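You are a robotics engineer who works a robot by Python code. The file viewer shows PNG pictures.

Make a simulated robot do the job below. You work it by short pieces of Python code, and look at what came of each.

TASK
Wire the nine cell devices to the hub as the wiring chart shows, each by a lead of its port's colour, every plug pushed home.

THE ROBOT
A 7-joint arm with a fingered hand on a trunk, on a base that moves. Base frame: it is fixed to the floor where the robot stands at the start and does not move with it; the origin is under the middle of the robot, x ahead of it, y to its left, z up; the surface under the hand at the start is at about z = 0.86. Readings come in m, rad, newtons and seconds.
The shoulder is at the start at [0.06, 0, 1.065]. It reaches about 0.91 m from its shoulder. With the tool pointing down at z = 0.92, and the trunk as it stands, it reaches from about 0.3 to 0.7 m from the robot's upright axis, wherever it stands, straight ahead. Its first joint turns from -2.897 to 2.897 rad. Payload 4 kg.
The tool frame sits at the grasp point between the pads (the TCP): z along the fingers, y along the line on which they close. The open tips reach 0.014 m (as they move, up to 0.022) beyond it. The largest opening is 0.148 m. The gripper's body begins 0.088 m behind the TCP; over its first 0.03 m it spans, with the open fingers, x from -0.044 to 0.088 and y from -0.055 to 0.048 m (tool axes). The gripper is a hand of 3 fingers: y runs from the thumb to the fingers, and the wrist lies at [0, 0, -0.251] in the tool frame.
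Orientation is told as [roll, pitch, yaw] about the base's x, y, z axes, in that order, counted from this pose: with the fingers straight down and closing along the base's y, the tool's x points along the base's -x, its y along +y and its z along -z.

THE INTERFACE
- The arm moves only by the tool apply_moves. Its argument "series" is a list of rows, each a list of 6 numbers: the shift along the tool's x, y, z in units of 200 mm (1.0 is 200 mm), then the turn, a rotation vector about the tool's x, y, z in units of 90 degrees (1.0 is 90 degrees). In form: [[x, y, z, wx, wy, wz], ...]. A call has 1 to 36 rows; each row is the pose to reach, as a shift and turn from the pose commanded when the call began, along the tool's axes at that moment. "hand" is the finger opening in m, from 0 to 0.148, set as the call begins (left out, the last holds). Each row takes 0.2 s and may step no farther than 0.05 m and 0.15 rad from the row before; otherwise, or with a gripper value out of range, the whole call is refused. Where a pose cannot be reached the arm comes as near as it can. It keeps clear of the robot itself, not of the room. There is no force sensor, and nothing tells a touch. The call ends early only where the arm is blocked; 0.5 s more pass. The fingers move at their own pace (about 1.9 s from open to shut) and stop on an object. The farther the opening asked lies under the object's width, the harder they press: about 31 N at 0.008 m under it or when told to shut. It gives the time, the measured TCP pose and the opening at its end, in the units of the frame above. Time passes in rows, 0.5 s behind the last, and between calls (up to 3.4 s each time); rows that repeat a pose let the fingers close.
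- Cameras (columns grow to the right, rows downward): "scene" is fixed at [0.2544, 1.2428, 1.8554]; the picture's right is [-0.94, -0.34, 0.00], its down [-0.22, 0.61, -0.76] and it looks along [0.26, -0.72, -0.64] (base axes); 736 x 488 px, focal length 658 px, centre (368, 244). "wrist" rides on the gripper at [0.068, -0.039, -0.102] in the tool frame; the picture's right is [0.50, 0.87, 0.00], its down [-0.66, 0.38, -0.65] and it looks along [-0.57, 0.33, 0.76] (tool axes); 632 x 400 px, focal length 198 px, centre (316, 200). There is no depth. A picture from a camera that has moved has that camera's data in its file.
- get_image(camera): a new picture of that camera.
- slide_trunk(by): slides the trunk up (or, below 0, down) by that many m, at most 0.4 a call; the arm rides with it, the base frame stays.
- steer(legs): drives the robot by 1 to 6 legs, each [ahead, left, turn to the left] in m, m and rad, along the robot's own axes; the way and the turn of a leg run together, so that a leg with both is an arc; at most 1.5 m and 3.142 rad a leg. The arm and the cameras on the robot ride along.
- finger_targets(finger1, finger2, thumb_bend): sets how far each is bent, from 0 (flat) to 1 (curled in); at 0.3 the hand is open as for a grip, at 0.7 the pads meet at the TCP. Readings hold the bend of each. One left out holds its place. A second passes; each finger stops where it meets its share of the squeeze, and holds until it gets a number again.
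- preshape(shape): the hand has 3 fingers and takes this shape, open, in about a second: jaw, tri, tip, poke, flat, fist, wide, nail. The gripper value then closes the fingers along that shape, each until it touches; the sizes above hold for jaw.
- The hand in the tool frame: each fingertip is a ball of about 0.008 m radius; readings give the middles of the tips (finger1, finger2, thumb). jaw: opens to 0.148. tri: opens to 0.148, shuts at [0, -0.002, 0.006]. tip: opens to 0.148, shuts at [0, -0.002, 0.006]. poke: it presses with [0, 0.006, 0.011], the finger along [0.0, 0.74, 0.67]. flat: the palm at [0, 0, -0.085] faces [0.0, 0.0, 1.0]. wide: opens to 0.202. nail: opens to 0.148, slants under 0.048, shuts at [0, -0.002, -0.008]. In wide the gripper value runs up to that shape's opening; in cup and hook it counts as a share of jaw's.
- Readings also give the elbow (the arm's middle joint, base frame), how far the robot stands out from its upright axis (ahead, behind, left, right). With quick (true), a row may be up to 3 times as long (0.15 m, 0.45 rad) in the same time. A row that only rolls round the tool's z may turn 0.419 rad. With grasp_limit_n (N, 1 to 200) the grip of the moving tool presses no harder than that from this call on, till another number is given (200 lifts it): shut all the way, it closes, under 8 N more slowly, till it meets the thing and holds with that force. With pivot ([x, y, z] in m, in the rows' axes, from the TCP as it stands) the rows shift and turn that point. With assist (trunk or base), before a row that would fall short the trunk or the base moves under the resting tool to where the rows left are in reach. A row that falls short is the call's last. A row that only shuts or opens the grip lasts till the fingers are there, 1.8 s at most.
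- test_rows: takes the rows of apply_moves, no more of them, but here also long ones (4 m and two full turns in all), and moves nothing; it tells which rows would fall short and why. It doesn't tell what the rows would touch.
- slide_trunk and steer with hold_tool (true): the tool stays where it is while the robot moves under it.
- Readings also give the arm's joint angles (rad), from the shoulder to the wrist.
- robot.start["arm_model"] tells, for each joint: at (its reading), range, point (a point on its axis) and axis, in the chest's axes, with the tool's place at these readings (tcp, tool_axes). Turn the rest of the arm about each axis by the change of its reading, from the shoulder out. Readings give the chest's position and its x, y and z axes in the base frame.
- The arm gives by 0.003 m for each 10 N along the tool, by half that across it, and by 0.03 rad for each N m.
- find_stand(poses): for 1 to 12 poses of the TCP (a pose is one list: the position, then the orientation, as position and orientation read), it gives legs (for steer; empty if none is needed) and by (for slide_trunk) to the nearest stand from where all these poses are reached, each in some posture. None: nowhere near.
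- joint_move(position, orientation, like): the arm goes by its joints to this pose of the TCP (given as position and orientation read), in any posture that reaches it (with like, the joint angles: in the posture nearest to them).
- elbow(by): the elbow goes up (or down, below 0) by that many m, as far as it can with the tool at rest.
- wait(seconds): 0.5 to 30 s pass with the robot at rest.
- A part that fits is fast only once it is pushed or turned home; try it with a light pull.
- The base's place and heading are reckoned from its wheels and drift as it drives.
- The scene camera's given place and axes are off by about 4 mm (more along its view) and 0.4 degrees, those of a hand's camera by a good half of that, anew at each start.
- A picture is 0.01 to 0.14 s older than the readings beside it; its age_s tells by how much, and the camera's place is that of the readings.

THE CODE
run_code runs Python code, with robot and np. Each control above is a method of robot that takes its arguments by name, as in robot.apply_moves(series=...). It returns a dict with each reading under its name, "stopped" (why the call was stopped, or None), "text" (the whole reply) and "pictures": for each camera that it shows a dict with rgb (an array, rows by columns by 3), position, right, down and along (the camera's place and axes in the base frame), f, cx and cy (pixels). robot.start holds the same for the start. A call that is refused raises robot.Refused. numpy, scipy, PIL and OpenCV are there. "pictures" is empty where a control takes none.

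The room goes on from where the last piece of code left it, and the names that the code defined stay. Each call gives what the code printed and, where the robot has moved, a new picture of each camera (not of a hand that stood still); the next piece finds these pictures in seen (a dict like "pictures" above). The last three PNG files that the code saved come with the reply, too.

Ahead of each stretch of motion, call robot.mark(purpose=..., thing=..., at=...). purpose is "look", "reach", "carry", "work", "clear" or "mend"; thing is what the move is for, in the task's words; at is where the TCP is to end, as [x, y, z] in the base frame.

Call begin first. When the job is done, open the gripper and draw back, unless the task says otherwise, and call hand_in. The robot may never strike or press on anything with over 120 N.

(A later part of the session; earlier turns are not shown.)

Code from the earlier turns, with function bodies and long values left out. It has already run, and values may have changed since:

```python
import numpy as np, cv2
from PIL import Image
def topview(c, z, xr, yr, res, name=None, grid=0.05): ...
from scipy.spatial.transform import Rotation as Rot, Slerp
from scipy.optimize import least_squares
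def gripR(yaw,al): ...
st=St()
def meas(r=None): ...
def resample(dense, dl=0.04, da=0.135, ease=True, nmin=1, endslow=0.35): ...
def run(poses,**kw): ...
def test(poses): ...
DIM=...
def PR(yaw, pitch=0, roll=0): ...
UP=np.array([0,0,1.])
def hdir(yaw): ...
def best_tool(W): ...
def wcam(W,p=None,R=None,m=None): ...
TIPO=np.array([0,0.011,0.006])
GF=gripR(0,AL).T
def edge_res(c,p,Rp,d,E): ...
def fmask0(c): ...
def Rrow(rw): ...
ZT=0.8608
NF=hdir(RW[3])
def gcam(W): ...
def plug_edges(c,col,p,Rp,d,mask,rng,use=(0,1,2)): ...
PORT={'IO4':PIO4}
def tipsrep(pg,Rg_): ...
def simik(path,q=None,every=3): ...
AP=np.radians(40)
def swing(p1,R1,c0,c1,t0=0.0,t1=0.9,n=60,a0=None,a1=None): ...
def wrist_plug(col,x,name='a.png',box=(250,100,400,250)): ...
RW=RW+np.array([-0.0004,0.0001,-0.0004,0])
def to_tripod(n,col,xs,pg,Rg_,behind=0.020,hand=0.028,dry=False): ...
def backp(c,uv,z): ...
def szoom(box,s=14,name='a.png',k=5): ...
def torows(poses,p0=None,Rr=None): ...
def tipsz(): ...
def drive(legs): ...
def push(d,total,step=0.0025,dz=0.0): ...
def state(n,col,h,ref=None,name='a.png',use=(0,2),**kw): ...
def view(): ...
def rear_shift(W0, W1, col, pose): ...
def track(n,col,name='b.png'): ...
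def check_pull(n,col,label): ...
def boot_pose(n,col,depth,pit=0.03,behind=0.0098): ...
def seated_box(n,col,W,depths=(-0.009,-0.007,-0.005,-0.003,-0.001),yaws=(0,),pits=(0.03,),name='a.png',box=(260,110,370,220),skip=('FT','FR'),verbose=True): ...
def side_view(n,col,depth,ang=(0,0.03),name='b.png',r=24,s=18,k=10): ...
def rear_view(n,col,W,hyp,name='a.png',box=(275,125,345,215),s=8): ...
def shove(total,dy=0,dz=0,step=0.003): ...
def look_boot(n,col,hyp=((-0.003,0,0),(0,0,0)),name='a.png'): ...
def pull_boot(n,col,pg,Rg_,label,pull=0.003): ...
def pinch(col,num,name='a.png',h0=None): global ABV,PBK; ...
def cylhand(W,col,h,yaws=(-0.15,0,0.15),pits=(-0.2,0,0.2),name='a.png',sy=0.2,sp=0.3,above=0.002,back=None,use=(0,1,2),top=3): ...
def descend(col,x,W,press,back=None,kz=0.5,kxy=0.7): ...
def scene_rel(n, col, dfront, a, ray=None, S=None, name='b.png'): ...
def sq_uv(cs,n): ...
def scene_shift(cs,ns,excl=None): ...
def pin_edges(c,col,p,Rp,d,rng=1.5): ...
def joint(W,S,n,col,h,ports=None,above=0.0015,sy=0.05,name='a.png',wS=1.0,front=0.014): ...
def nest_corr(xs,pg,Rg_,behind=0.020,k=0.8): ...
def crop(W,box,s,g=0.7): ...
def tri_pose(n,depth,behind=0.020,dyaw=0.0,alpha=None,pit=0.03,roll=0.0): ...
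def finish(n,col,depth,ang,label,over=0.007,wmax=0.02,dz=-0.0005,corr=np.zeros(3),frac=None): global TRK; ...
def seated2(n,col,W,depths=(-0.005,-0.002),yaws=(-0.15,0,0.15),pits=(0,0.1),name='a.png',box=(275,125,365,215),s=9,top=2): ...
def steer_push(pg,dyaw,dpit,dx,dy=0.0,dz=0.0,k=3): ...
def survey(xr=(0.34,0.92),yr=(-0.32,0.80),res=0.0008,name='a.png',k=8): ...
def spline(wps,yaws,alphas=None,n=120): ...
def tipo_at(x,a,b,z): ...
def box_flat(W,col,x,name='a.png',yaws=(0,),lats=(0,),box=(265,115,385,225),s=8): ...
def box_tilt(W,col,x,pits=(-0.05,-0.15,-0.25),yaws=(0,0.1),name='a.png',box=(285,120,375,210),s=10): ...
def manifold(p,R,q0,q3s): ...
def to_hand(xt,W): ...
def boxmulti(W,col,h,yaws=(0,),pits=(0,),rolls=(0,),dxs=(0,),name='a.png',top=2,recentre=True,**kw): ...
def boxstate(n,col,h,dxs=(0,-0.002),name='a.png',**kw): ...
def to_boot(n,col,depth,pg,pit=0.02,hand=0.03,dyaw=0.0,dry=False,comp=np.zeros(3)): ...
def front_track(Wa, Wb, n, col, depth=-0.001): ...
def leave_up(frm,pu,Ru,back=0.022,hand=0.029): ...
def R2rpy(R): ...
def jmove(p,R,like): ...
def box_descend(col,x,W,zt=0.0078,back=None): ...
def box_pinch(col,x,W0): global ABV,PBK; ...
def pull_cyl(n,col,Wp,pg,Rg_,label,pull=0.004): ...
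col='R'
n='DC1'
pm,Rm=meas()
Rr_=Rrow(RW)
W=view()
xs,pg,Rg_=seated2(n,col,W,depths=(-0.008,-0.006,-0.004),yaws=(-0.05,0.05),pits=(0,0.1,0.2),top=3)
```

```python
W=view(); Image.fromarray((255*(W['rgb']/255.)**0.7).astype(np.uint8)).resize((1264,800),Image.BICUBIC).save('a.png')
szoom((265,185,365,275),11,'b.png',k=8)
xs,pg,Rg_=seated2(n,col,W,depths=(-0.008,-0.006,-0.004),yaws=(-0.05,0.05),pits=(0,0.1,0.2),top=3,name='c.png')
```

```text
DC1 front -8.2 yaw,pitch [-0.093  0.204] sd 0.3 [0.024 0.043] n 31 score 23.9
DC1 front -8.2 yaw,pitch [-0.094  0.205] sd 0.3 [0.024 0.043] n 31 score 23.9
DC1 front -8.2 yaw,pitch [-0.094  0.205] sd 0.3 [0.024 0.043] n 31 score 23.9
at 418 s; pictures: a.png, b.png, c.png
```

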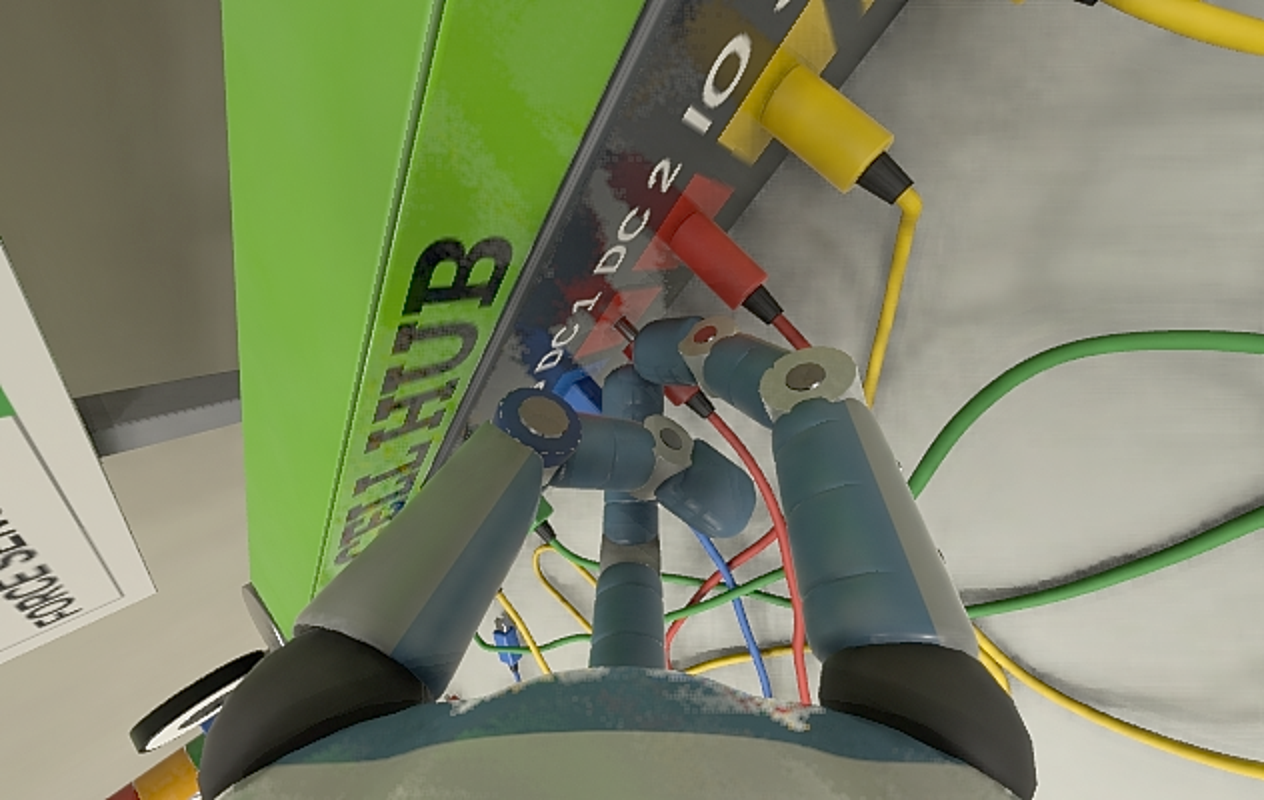

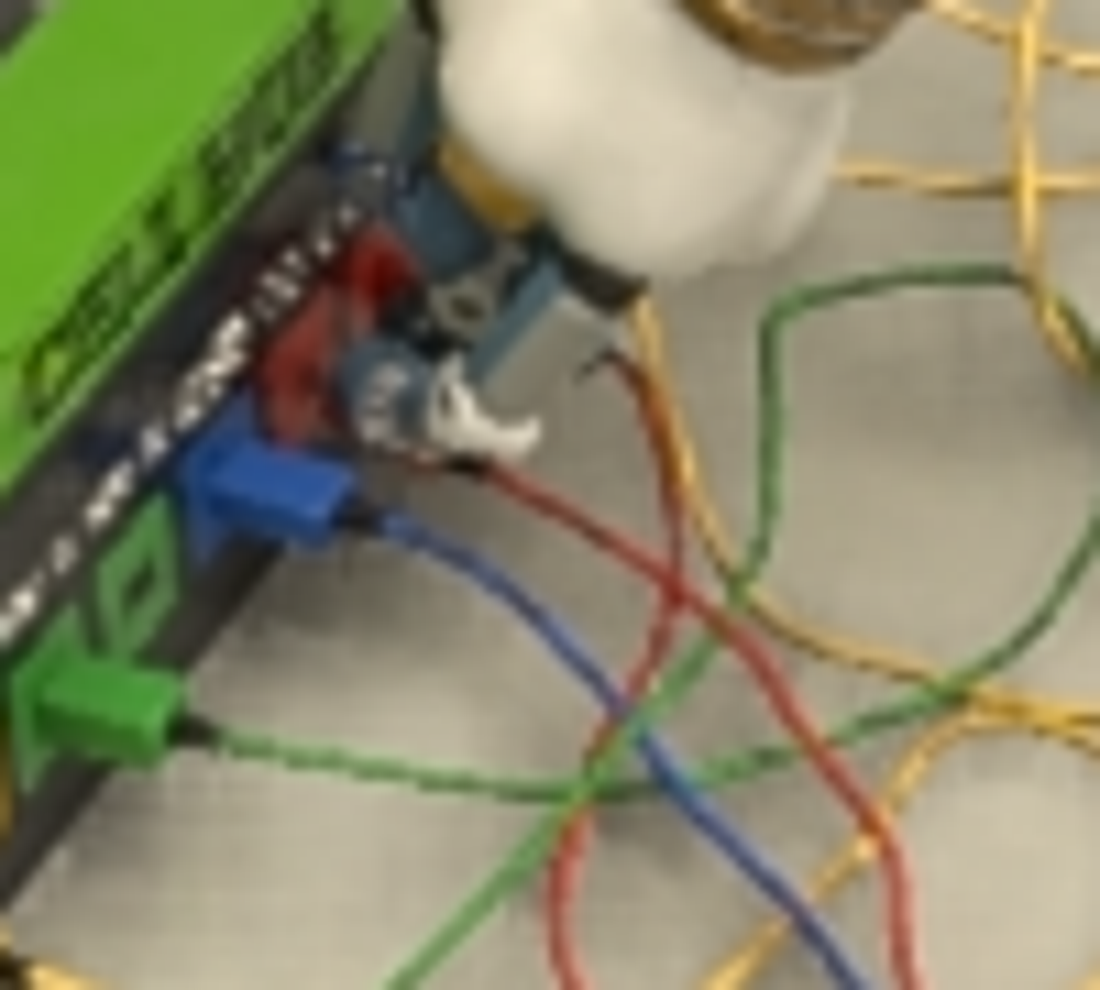

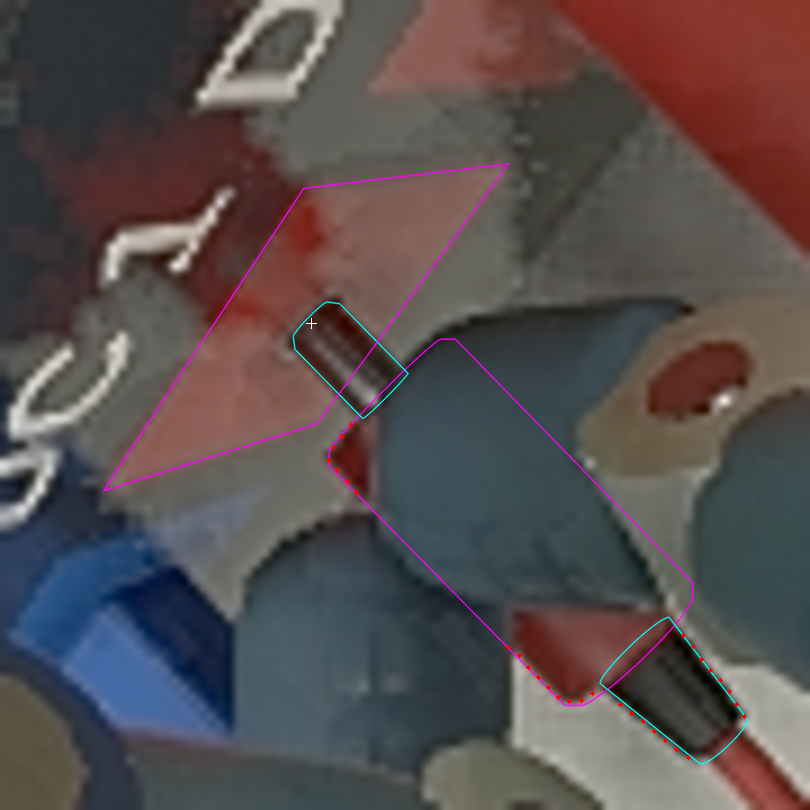

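```python
robot.mark(purpose='work',thing='shift the grip on the red plug to three fingers',at=(PORT[n]-0.034*NF).tolist())
r=to_tripod(n,col,np.array([-0.0078,-0.07,0.12]),pg,Rg_,hand=0.027)
if r is not None:
    W=view(); xs,pg,Rg_=seated2(n,col,W,depths=(-0.009,-0.007),yaws=(-0.15,0),pits=(0.1,0.2),top=3); tipsrep(pg,Rg_); corr=nest_corr(xs,pg,Rg_)
```

```text
every row is in reach
fingertips at the last pose, as now bent (base frame): [[0.82, 0.151, 0.893], [0.819, 0.165, 0.893], [0.772, 0.16, 0.884]]
t 420.4 rows 10 err mm [-5.4 -1.2  3.1] rad [ 0.     0.002 -0.003] q [0.944, 1.168, 0.979, 1.969, 0.012, -0.824, 2.204] 
DC1 front -10.6 yaw,pitch [-0.076 -0.003] sd 3.3 [0.126 0.115] n 13 score 8.8
DC1 front -9.8 yaw,pitch [-0.12  0.01] sd 3.0 [0.128 0.113] n 13 score 8.0
DC1 front -11.2 yaw,pitch [0.07  0.075] sd 3.4 [0.094 0.129] n 10 score 7.0
tips vs port [[-34.1, -18.3, -8.3], [-35.2, 19.4, -10.3], [-25.3, 0.2, 20.0]] [0.63, 0.62, 0.63] 0.0268
nest off mm [-1.3 -1.8  0.6]
at 420 s; pictures: scene, wrist, a.png
```

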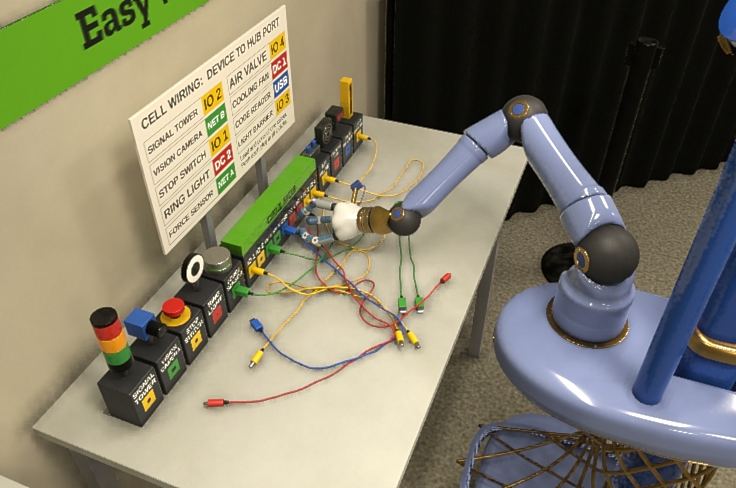

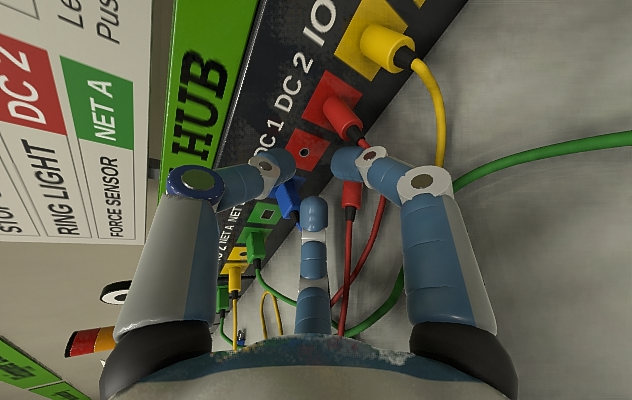

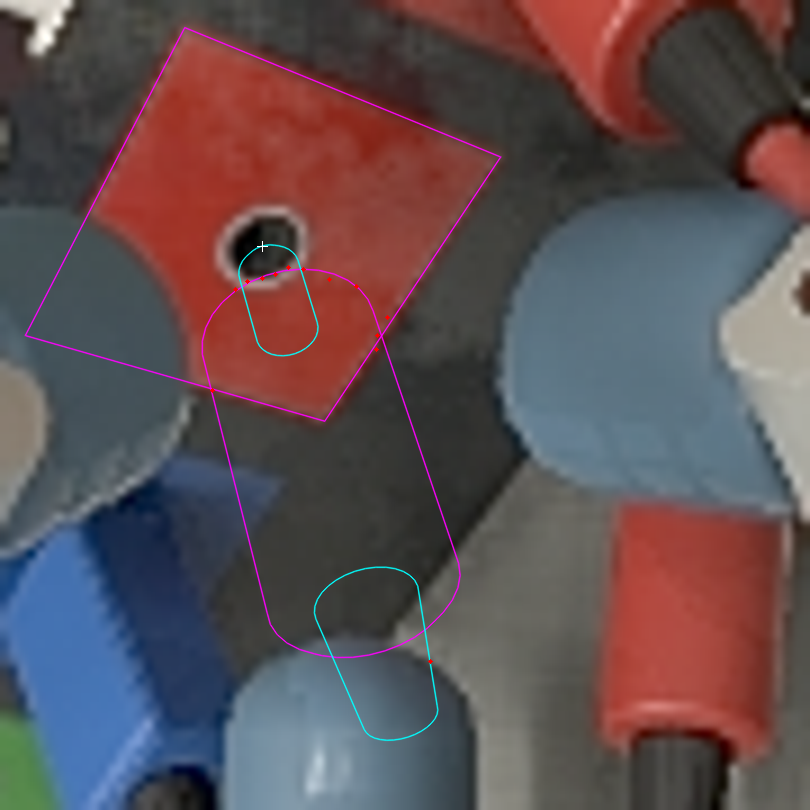

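```python
c=wcam(W); P=backp(c,np.array([[351,207.],[350,221],[345,290],[342,330]]),ZT+0.007); print(P.round(4))
d_=P[0]-P[1]; yw=np.arctan2(d_[1],d_[0]); print(yw)
x0=np.r_[P[0][:2]+0.028*hdir(yw)[:2],yw]
x,W=wrist_plug('R',x0,box=(280,130,430,280))
topview(wcam(W),ZT+0.005,(0.68,0.85),(0.06,0.28),0.00025,'b.png')
szoom((265,185,365,275),11,'c.png',k=8); print(PORT['DC1'],st.p)
```

```text
[[0.7934 0.1647 0.8678]
 [0.7856 0.1713 0.8678]
 [0.749  0.2022 0.8678]
 [0.7293 0.2189 0.8678]]
-0.6989625122580583
vs cmd: cam [-5.9 -2.4  4.2] [ 0.0003  0.0011 -0.0053] read [-5.4 -1.2  3.1] [ 0.0001  0.0016 -0.0031] fk [-5.1 -1.   4.5] [-0.0004  0.0034 -0.0021]
wrist plug [ 0.8148  0.1475 -0.6823] 0.095 edges [ 0.8142  0.1465 -0.7105] 44 0.26
[0.8363766  0.15612542 0.90133581] [0.80288431 0.15901495 0.89978552]
at 420 s; pictures: a.png, b.png, c.png
```

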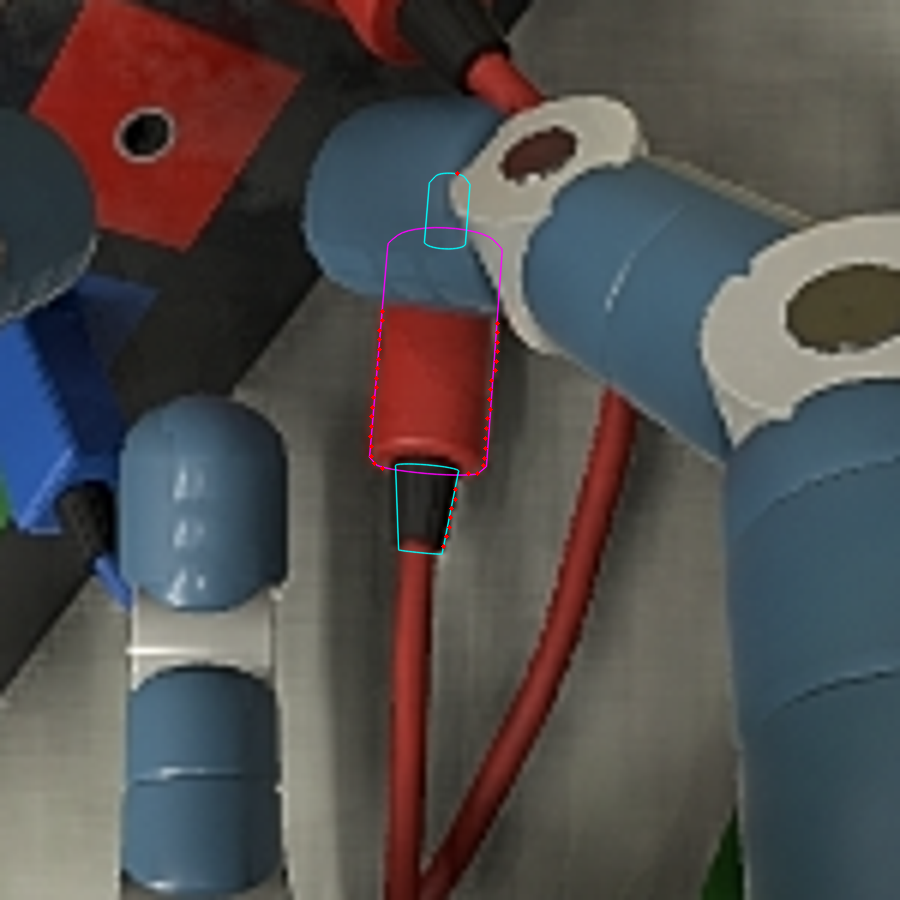

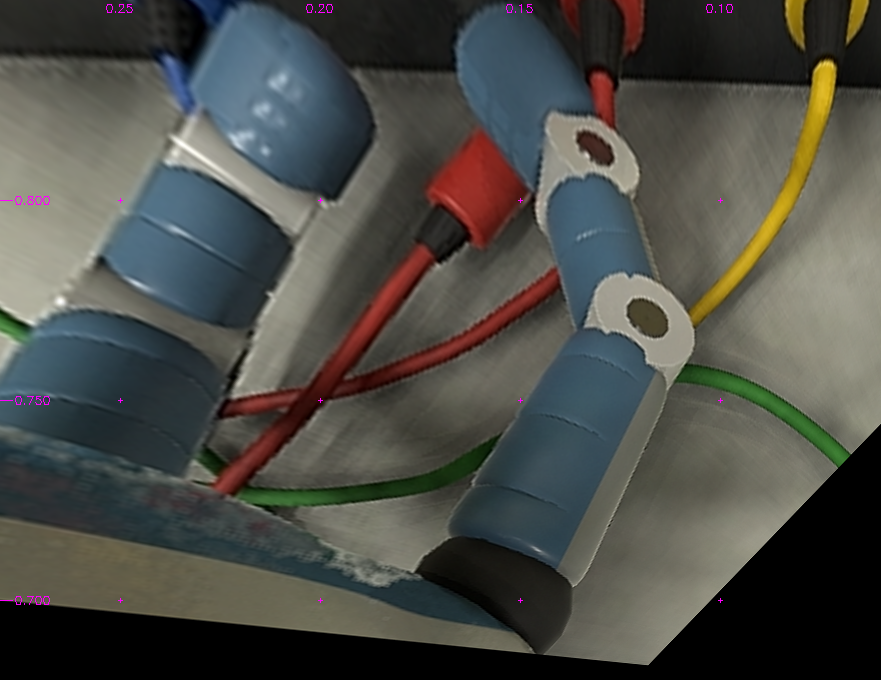

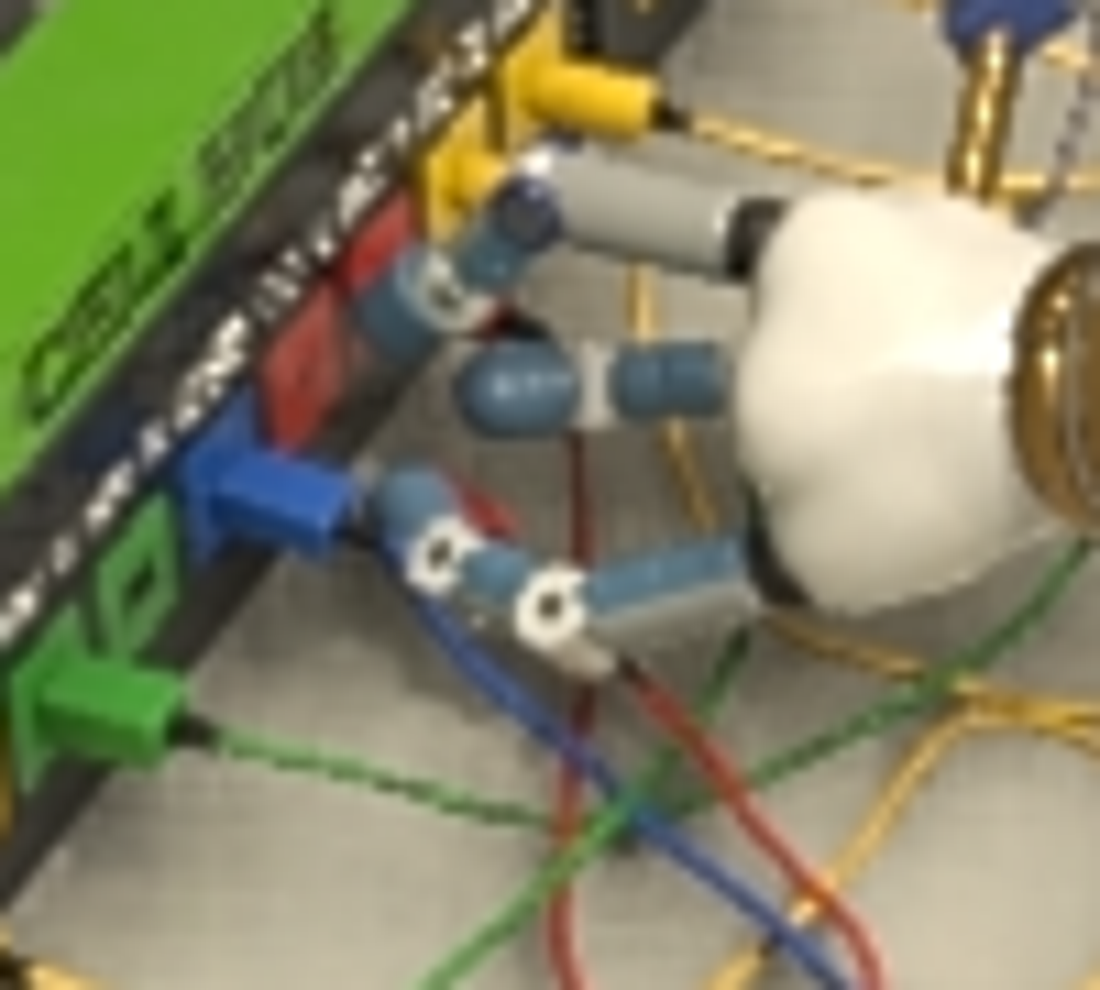

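```python
c=gcam(W); print({k:(np.round(v,4) if k!='rgb' else 0) for k,v in c.items()}); print(GF.round(3))
def ray(c,uv):
    d=np.array(c['along'])+(uv[0]-c['cx'])/c['f']*np.array(c['right'])+(uv[1]-c['cy'])/c['f']*np.array(c['down']); return np.array(c['position']),d
nrm=GF.T@np.array([0.5,-0.866,0])
for name_,uv,w in (('dist .63',(372,157),.0075),('mid .63',(422,181),.0085),('dist .67',(358,161),.0075),('mid .67',(406,186),.0085),('dist .71',(349,167),.0075),('mid .71',(395,188),.0085)):
    o,d_=ray(c,uv); t=(w-o@nrm)/(d_@nrm); P=o+t*d_-w*nrm; print(name_,'grip',(P*1e3).round(1),'tool',(GF@P*1e3).round(1))
print(np.array(st.last['fingertips'])*1e3, st.last['joint angles'])
```

```text
{'position': array([-0.0321, -0.0657,  0.1013]), 'right': array([-0.6811, -0.5044, -0.5307]), 'down': array([-0.7031,  0.6528,  0.2821]), 'along': array([ 0.2041,  0.5653, -0.7993]), 'f': np.float64(198.0), 'cx': np.float64(316.0), 'cy': np.float64(200.0), 'rgb': 0}
[[ 0.    -1.     0.   ]
 [-0.788 -0.    -0.616]
 [ 0.616  0.    -0.788]]
dist .63 grip [-20.5 -33.5  -5.2] tool [33.5 19.4 -8.6]
mid .63 grip [-44.7 -44.5  15.5] tool [ 44.5  25.7 -39.7]
dist .67 grip [-16.3 -27.2  -4.7] tool [27.2 15.7 -6.3]
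mid .67 grip [-42.1 -39.6  16.7] tool [ 39.6  22.9 -39. ]
dist .71 grip [-15.2 -22.5  -1.7] tool [22.5 13.  -8. ]
mid .71 grip [-39.8 -36.3  16.9] tool [ 36.3  21.  -37.8]
[[ 18.8   9.2   6.5]
 [-18.9  11.5   6.1]
 [  0.3 -20.4   6.2]] [0.944, 1.168, 0.979, 1.969, 0.012, -0.824, 2.204]
at 420 s; pictures: none, as the robot has not moved
```

```python
xR=x.copy(); print(xR)
Rh=gripR(-0.12,AP); ph=np.array([0.772,0.156,ZT+0.062])-Rh@TIPO
p0=st.p.copy(); dense=swing(ph,Rh,np.array([-0.02,0,0.025]),np.array([-0.01,0,0.008]),t0=0.15,t1=1.0)
path=resample(dense,dl=0.02,endslow=0.5); r=test(path); simik(path,every=2)
Rf=gripR(-0.5,AP); pf=np.array([0.7873,0.170,ZT+0.008])-Rf@TIPO
r2=test(path+[(0.5*(ph+pf),gripR(-0.3,AP)),(pf,Rf)])
if 'every row is in reach' in r2['text']:
    robot.mark(purpose='mend',thing='fallen red plug for hub port DC 1',at=ph.tolist())
    run(path,hand=0.023); st.last=robot.finger_targets(thumb_bend=1.0); tipsz()
    x,W=wrist_plug('R',xR,box=(270,110,420,260)); topview(wcam(W),ZT+0.005,(0.68,0.85),(0.06,0.28),0.00025,'b.png')
```

```text
[ 0.81448656  0.14698174 -0.69640754]
every row is in reach
fingertips at the last pose, as now bent (base frame): [[0.771, 0.137, 0.923], [0.774, 0.175, 0.923], [0.796, 0.153, 0.943]]
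0 [ 0.95  1.16  0.98  1.98  0.01 -0.83  2.21] 0.0
2 [ 0.91  0.92  0.96  2.    0.38 -0.64  2.14] 0.0
4 [ 0.67  0.67  0.68  1.89  0.97 -0.3   1.88] 0.0
6 [ 0.7   0.73  0.77  1.76  1.68 -0.39  1.15] 0.0
every row is in reach
fingertips at the last pose, as now bent (base frame): [[0.779, 0.153, 0.869], [0.796, 0.187, 0.869], [0.809, 0.158, 0.889]]
t 422.3 rows 7 err mm [-0.4  1.6 -0.9] rad [-0.003  0.     0.004] q [0.45, 0.613, 0.407, 1.768, 2.039, -0.195, 0.944] 
tips [[-3.9, -16.0, -10.7], [-3.2, 15.7, -10.0]] above table [61.6 62.3] [0.64, 0.64, 1.0]
vs cmd: cam [-1.8 -0.  -1.3] [-0.0011  0.0017  0.0029] read [-0.5  1.5 -1.3] [-0.0017  0.0024  0.0022] fk [-0.9 -0.8 -0.2] [-0.0014  0.0018  0.0016]
wrist plug [ 0.815   0.1464 -0.6659] 0.1 edges [ 0.8142  0.1469 -0.6724] 42 0.33
at 423 s; pictures: scene, wrist, a.png, b.png
```

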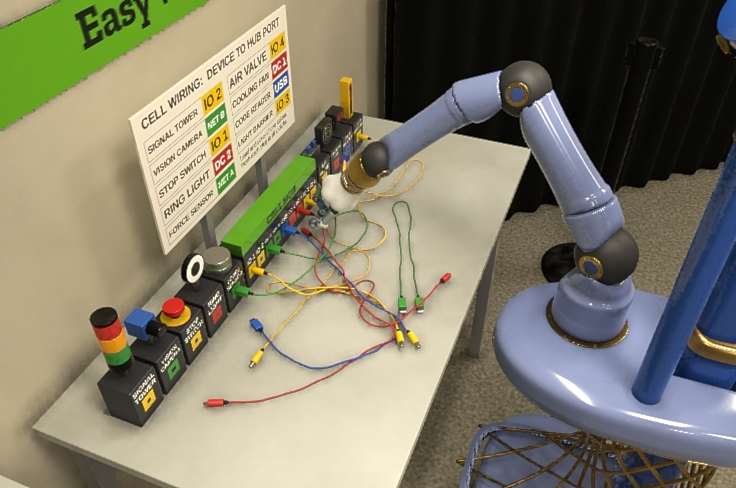

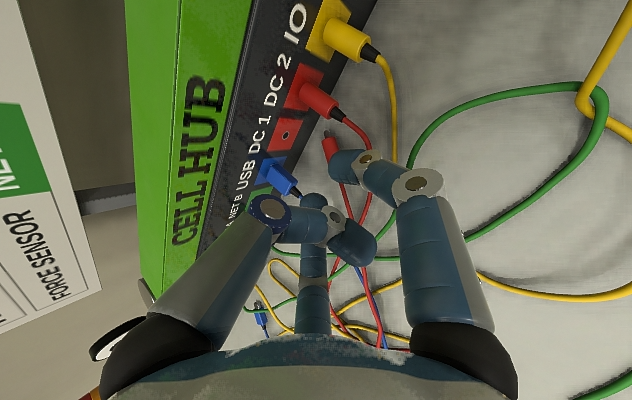

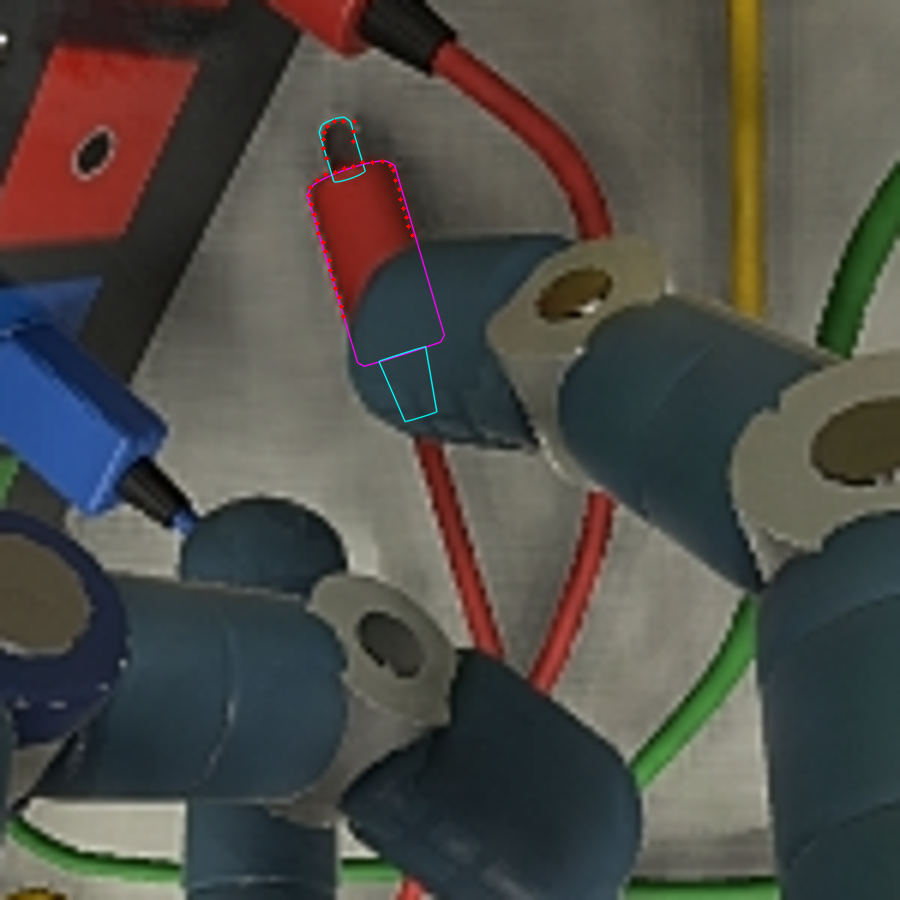

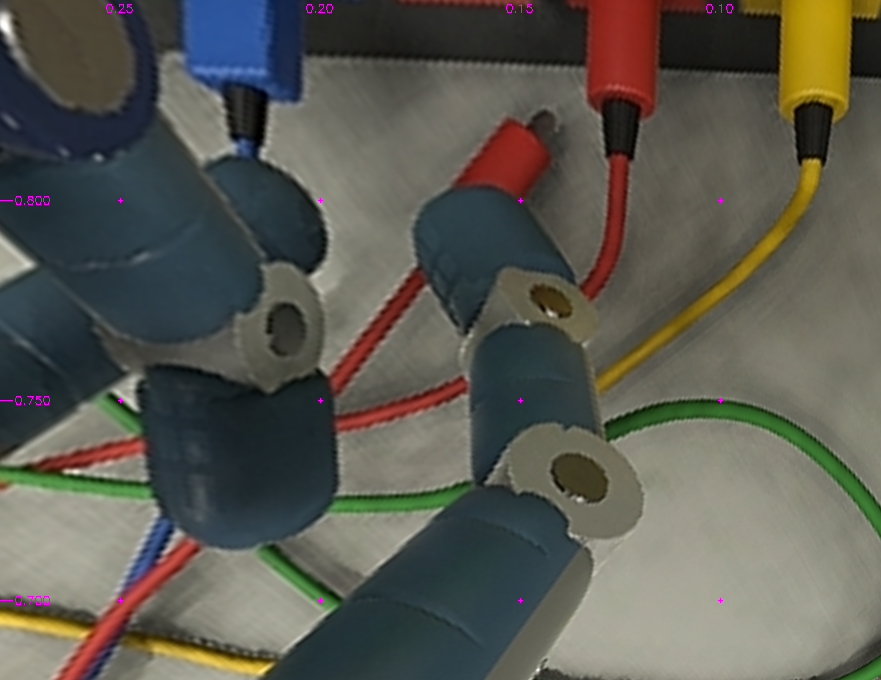

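```python
print(DIM['R'])
def tp(xy,z,yaw): R=gripR(yaw,AP); return np.r_[xy,ZT+z]-R@TIPO,R
pb,Rb=best_tool(W); lag=(pb-st.p)*[0.5,0.5,0.3]
Pb=x[:2]-0.0385*hdir(x[2])[:2]; print(Pb)
wp=[tp([0.776,0.156],0.043,-0.13),tp([0.779,0.157],0.027,-0.17),tp([0.780,0.162],0.021,-0.30),tp([0.781,0.168],0.020,-0.44),tp(Pb-[0.001,0.0],0.0165,-0.55),tp(Pb,0.010,-0.57),tp(Pb,0.0048,-0.57),tp(Pb,0.003,-0.57)]
path=[(p-lag,R) for p,R in wp]; r=test(path)
if 'every row is in reach' in r['text']:
    robot.mark(purpose='mend',thing='fallen red plug for hub port DC 1',at=path[-1][0].tolist())
    run(path); tipsz(); x2,W=wrist_plug('R',x,box=(260,100,410,250))
    pb,Rb=best_tool(W); tt=pb+np.array(st.last['fingertips'])[:2]@Rb.T; print((((tt-np.r_[x2[:2],ZT])@PR(x2[2]))*1e3).round(1),'hand z',(pb[2]-ZT)*1e3,(st.p[2]-ZT)*1e3)
    szoom((265,185,365,275),11,'b.png',k=5)
```

```text
{'kind': 'cyl', 'L': np.float64(0.02844604126121385), 'w': np.float64(0.014099207934366892), 'h': np.float64(0.014099207934366892), 'tl': np.float64(0.008418210626978336), 'tw': np.float64(0.0050504301868787675), 'th': np.float64(0.0050504301868787675), 'bl': 0.0102, 'b0': 0.0076, 'b1': 0.0052}
[0.78438688 0.17052789]
every row is in reach
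fingertips at the last pose, as now bent (base frame): [[0.777, 0.156, 0.865], [0.795, 0.183, 0.865], [0.75, 0.193, 0.887]]
t 425.4 rows 8 err mm [-1.6 -0.   1.2] rad [-0.002 -0.005  0.003] q [-0.127, 0.761, -0.14, 1.653, 2.007, -0.316, 1.642] 
tips [[-2.6, -17.2, -9.0], [-2.6, 13.2, -9.2]] above table [7.1 7. ] [0.65, 0.66, 1.0]
vs cmd: cam [-1.4  0.2  1. ] [-0.0008 -0.0072  0.0035] read [-1.6 -0.   1.2] [-0.0023 -0.0055  0.0032] fk [-1.7 -0.8  0.6] [-0.0015 -0.0032  0.0028]
wrist plug [ 0.8157  0.1435 -0.6581] 0.058 edges [ 0.8153  0.1438 -0.6557] 84 0.31
[[-37.8 -15.8   6.8]
 [-40.5  14.5   6.7]] hand z 15.967771370601236 14.954218395289098
at 425 s; pictures: scene, wrist, a.png, b.png
```

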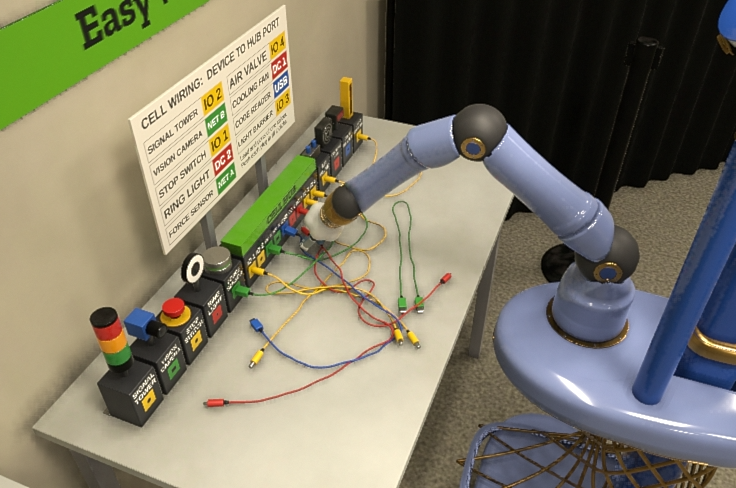

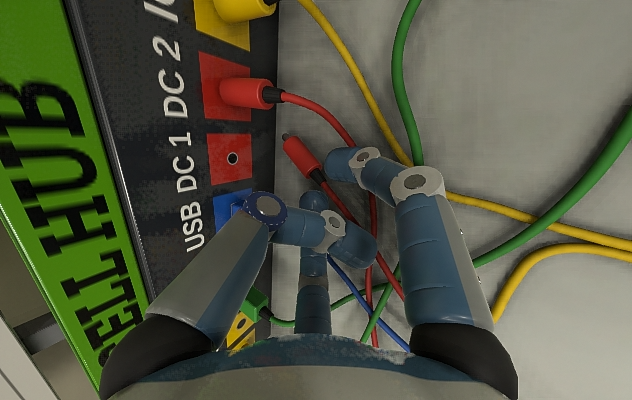

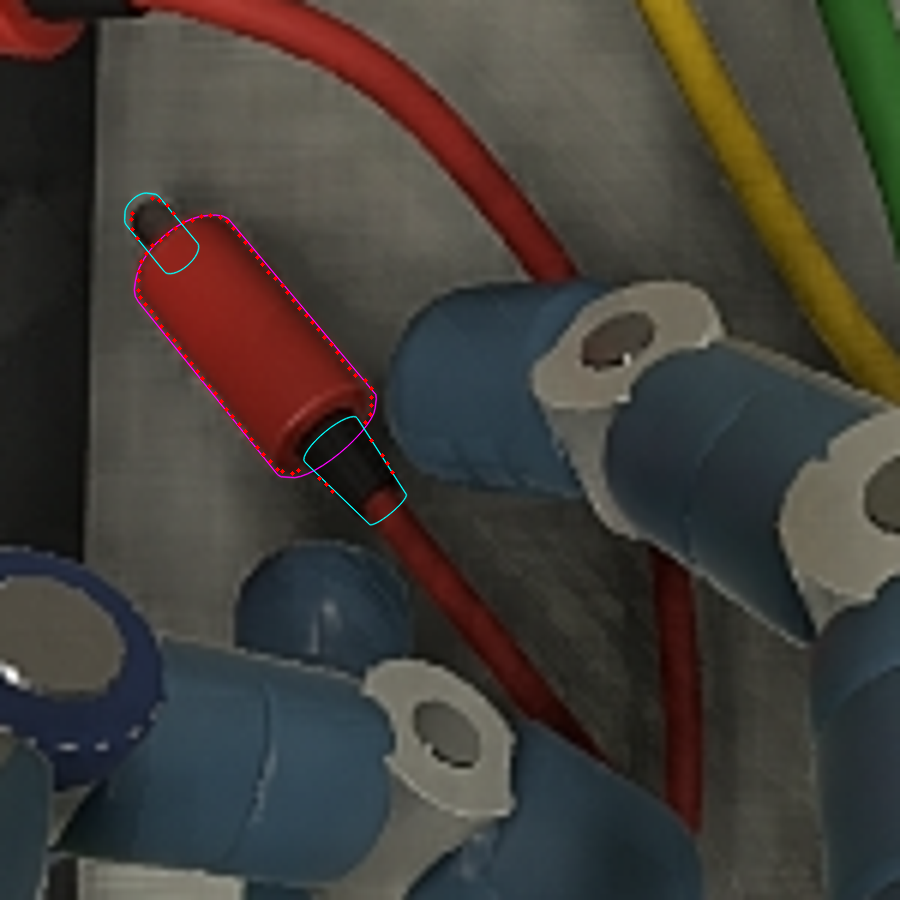

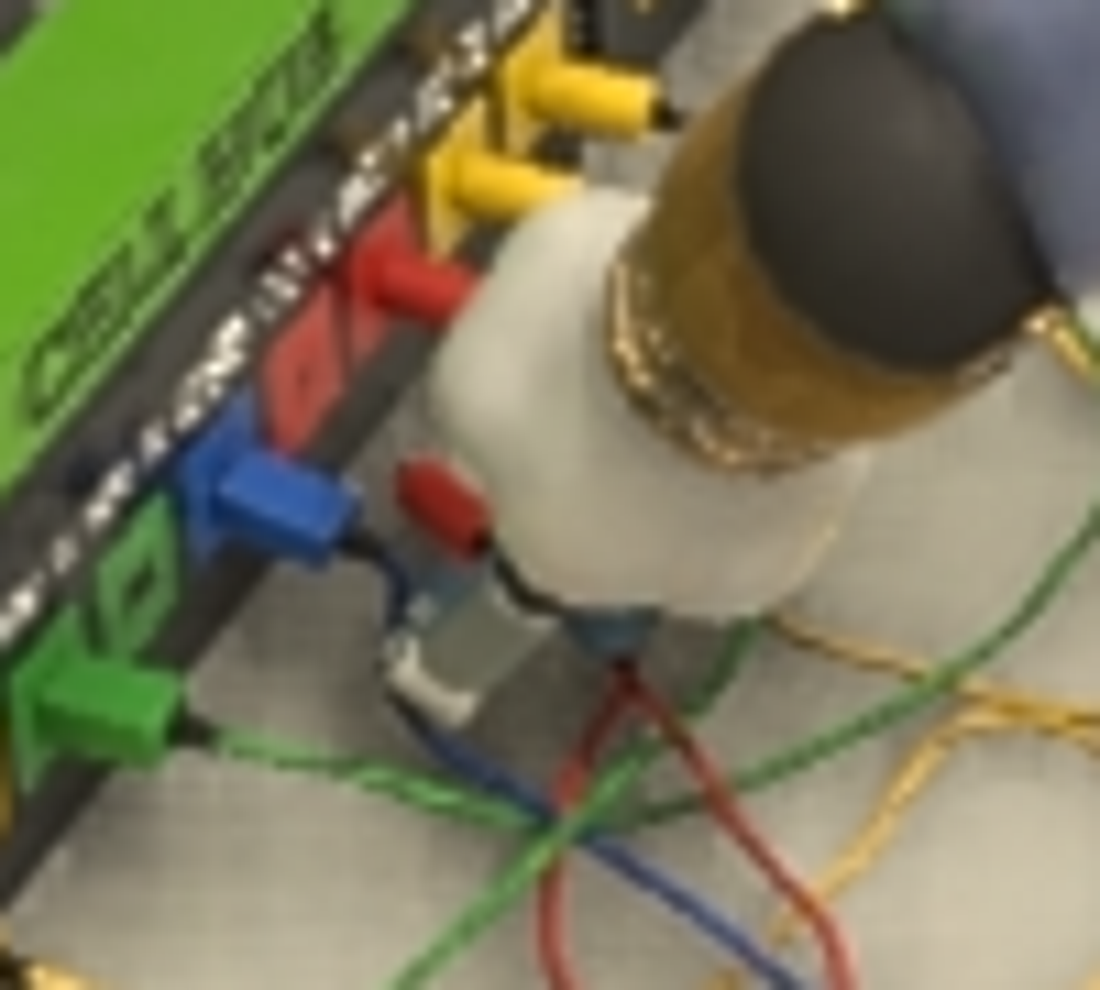

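```python
h0=to_hand(np.r_[x2[:2],ZT+0.007,x2[2],0,0],W)
st.last=robot.finger_targets(finger1=0.9,finger2=0.9); tipsz()
W=view(); h,E=cylhand(W,col,h0,yaws=(0,0.08),pits=(0,),back=0.036,above=0.0005)
```

```text
tips [[-0.6, -8.9, -3.4], [-1.5, 6.0, -1.6]] above table [11.  12.8] [0.71, 0.72, 1.0]
in hand 50.0 84 [40.  -0.2 -4.7] [ 0.009 -0.143] sd [0.4 0.4 0.6] [0.012 0.018] pinch [-41.   -0.9  -3.7]
in hand 5.5 10 [41.8  1.7 -9.2] [ 0.078 -0.104] sd [1.9 1.7 2.9] [0.033 0.063] pinch [-43.5   0.2   2.2]
at 426 s; pictures: scene, wrist, a.png
```

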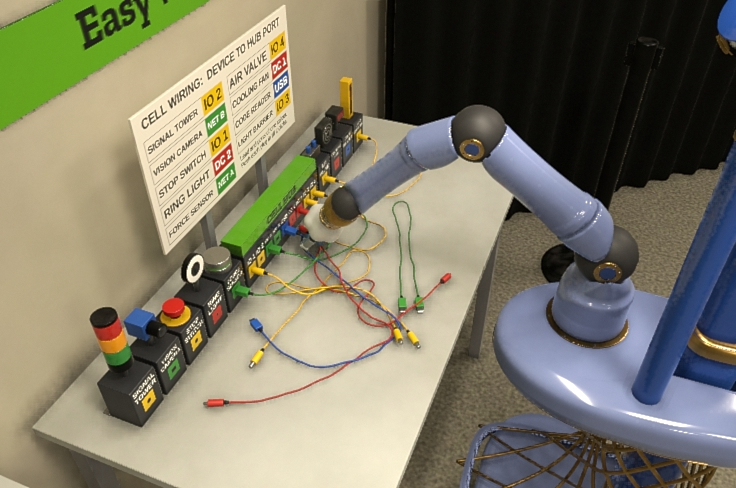

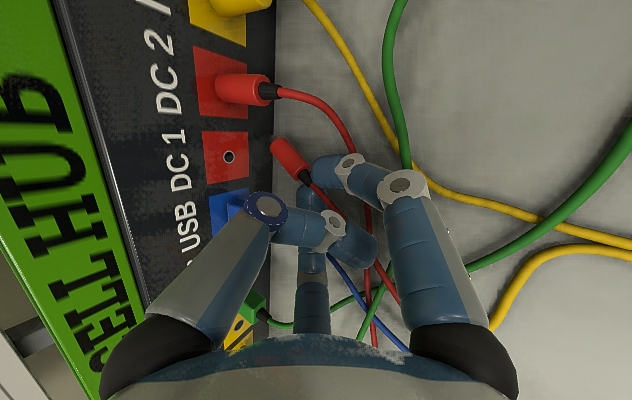

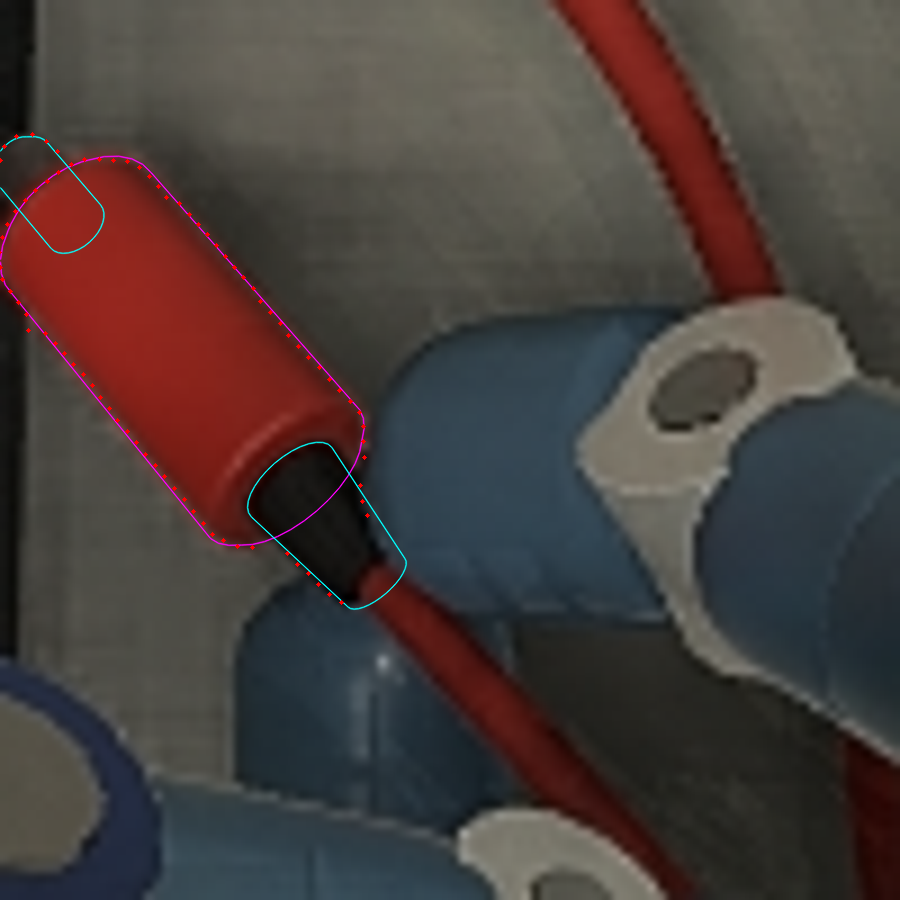

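```python
hd=hdir(-0.57); lf=hdir(-0.57+np.pi/2); pA=st.p.copy()
robot.mark(purpose='mend',thing='draw the fallen red plug out from under the ports',at=(pA-0.02*hd).tolist())
run([(pA-a_*hd-b_*lf+z_*UP,st.R) for a_,b_,z_ in((0.005,0.0005,0.003),(0.013,0.002,0.005),(0.019,0.003,0.005))])
st.last=robot.finger_targets(finger1=0.63,finger2=0.63); tipsz()
xg=np.r_[(pA+0.021*hd-0.003*lf)[:2],-0.62]
x,W=wrist_plug('R',xg,box=(250,100,400,250))
pb,Rb=best_tool(W); tt=pb+np.array(st.last['fingertips'])[:2]@Rb.T; print((((tt-np.r_[x[:2],ZT])@PR(x[2]))*1e3).round(1),'hand z',(pb[2]-ZT)*1e3,(st.p[2]-ZT)*1e3)
```

```text
t 427.3 rows 3 err mm [-0.4  1.1  0.2] rad [-0.001 -0.005  0.004] q [-0.178, 0.719, -0.178, 1.723, 1.97, -0.3, 1.71] 
tips [[-4.2, -17.9, -10.8], [-3.9, 17.2, -10.3]] above table [ 9.4 10. ] [0.64, 0.64, 1.0]
vs cmd: cam [-0.6  1.1 -0.6] [-0.0015 -0.0014  0.0003] read [0.7 1.2 0.4] [-0.0009 -0.0052  0.0042] fk [ 0.3  0.3 -0.5] [-0.0017 -0.0019  0.0013]
wrist plug [0.7769 0.1571 2.0414] 0.38 edges [0.7766 0.1582 2.0192] 80 0.43
[[ 13.1  13.8   9. ]
 [ 31.  -16.5   9.6]] hand z 19.9970008267929 19.954218395289104
at 429 s; pictures: scene, wrist, a.png
```

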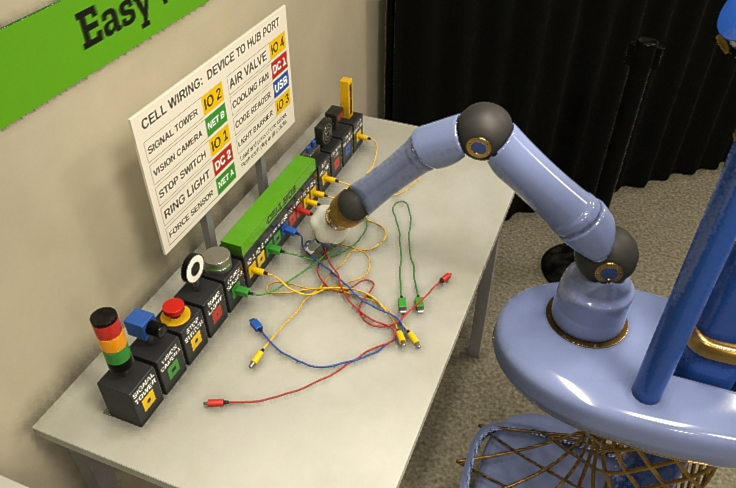

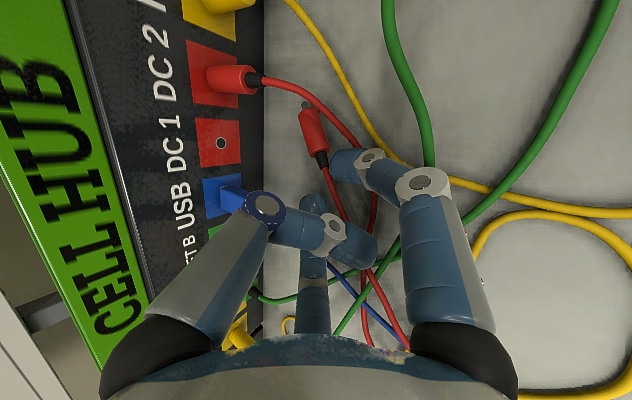

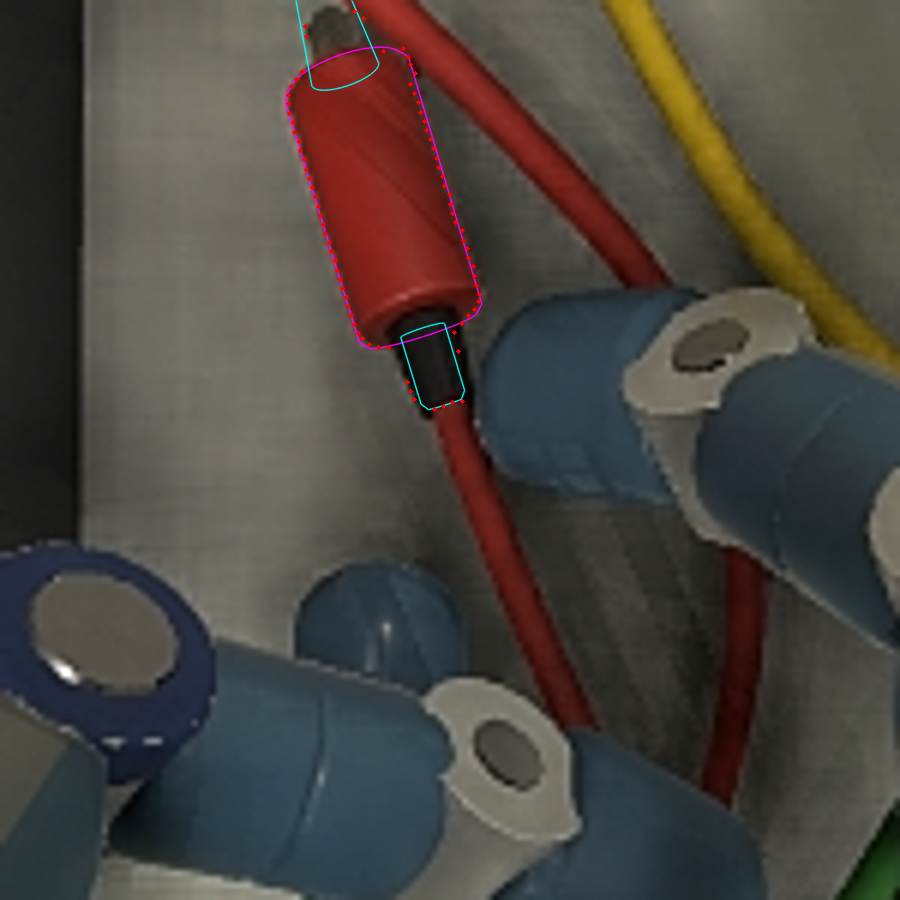

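```python
c=wcam(W); z_=ZT+0.00705; m=fmask0(c); xe=np.array([0.7894,0.1322,-1.11]); un=lambda x:(np.r_[x[:2],z_],PR(x[2]),DIM['R'])
for rng in(3,2,1.3):
    E=plug_edges(c,'R',*un(xe),m,rng); xe=least_squares(lambda x:edge_res(c,*un(x),E)/0.3,xe,x_scale=[1e-3,1e-3,.03],loss='soft_l1').x
print(xe,len(E)); x=xe
for uv in ((263,80),(285,86),(310,101),(335,121),(358,144),(374,200),(371,235)):
    print(uv,[ (backp(c,np.array([uv],float),ZT+zz)[0][:2]*1e3).round(0).tolist() for zz in(0.04,0.03,0.02,0.01,0.003)])
Image.fromarray((255*(W['rgb'][50:260,220:440]/255.)**0.7).astype(np.uint8)).resize((220*5,210*5),Image.BICUBIC).save('a.png')
S=szoom((275,190,365,275),12,'b.png',k=6)
tt=pb+np.array(st.last['fingertips'])[:2]@Rb.T; print(tt.round(4))
for yw in(-0.75,-0.9,-1.0):
    r=robot.test_rows(series=torows([tp([0.775,0.16],0.02,-0.66),tp([0.78,0.152],0.008,yw)])); print(yw,r['text'][:60])
```

```text
[ 0.78912654  0.13257232 -1.11184152] 100
(263, 80) [[794.0, 120.0], [805.0, 118.0], [816.0, 116.0], [827.0, 113.0], [834.0, 111.0]]
(285, 86) [[779.0, 124.0], [788.0, 122.0], [797.0, 120.0], [806.0, 117.0], [812.0, 116.0]]
(310, 101) [[764.0, 130.0], [771.0, 129.0], [778.0, 128.0], [785.0, 126.0], [790.0, 125.0]]
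(335, 121) [[750.0, 138.0], [755.0, 137.0], [761.0, 137.0], [767.0, 137.0], [770.0, 137.0]]
(358, 144) [[738.0, 146.0], [742.0, 147.0], [746.0, 148.0], [750.0, 148.0], [753.0, 149.0]]
(374, 200) [[728.0, 168.0], [730.0, 171.0], [733.0, 175.0], [736.0, 178.0], [738.0, 181.0]]
(371, 235) [[726.0, 184.0], [729.0, 190.0], [731.0, 195.0], [734.0, 201.0], [735.0, 205.0]]
[[0.7586 0.1633 0.8698]
 [0.7777 0.1927 0.8704]]
-0.75 every row is in reach
fingertips at the last pose, as now be
-0.9 every row is in reach
fingertips at the last pose, as now be
-1.0 every row is in reach
fingertips at the last pose, as now be
at 429 s; pictures: scene, wrist, a.png, b.png
```

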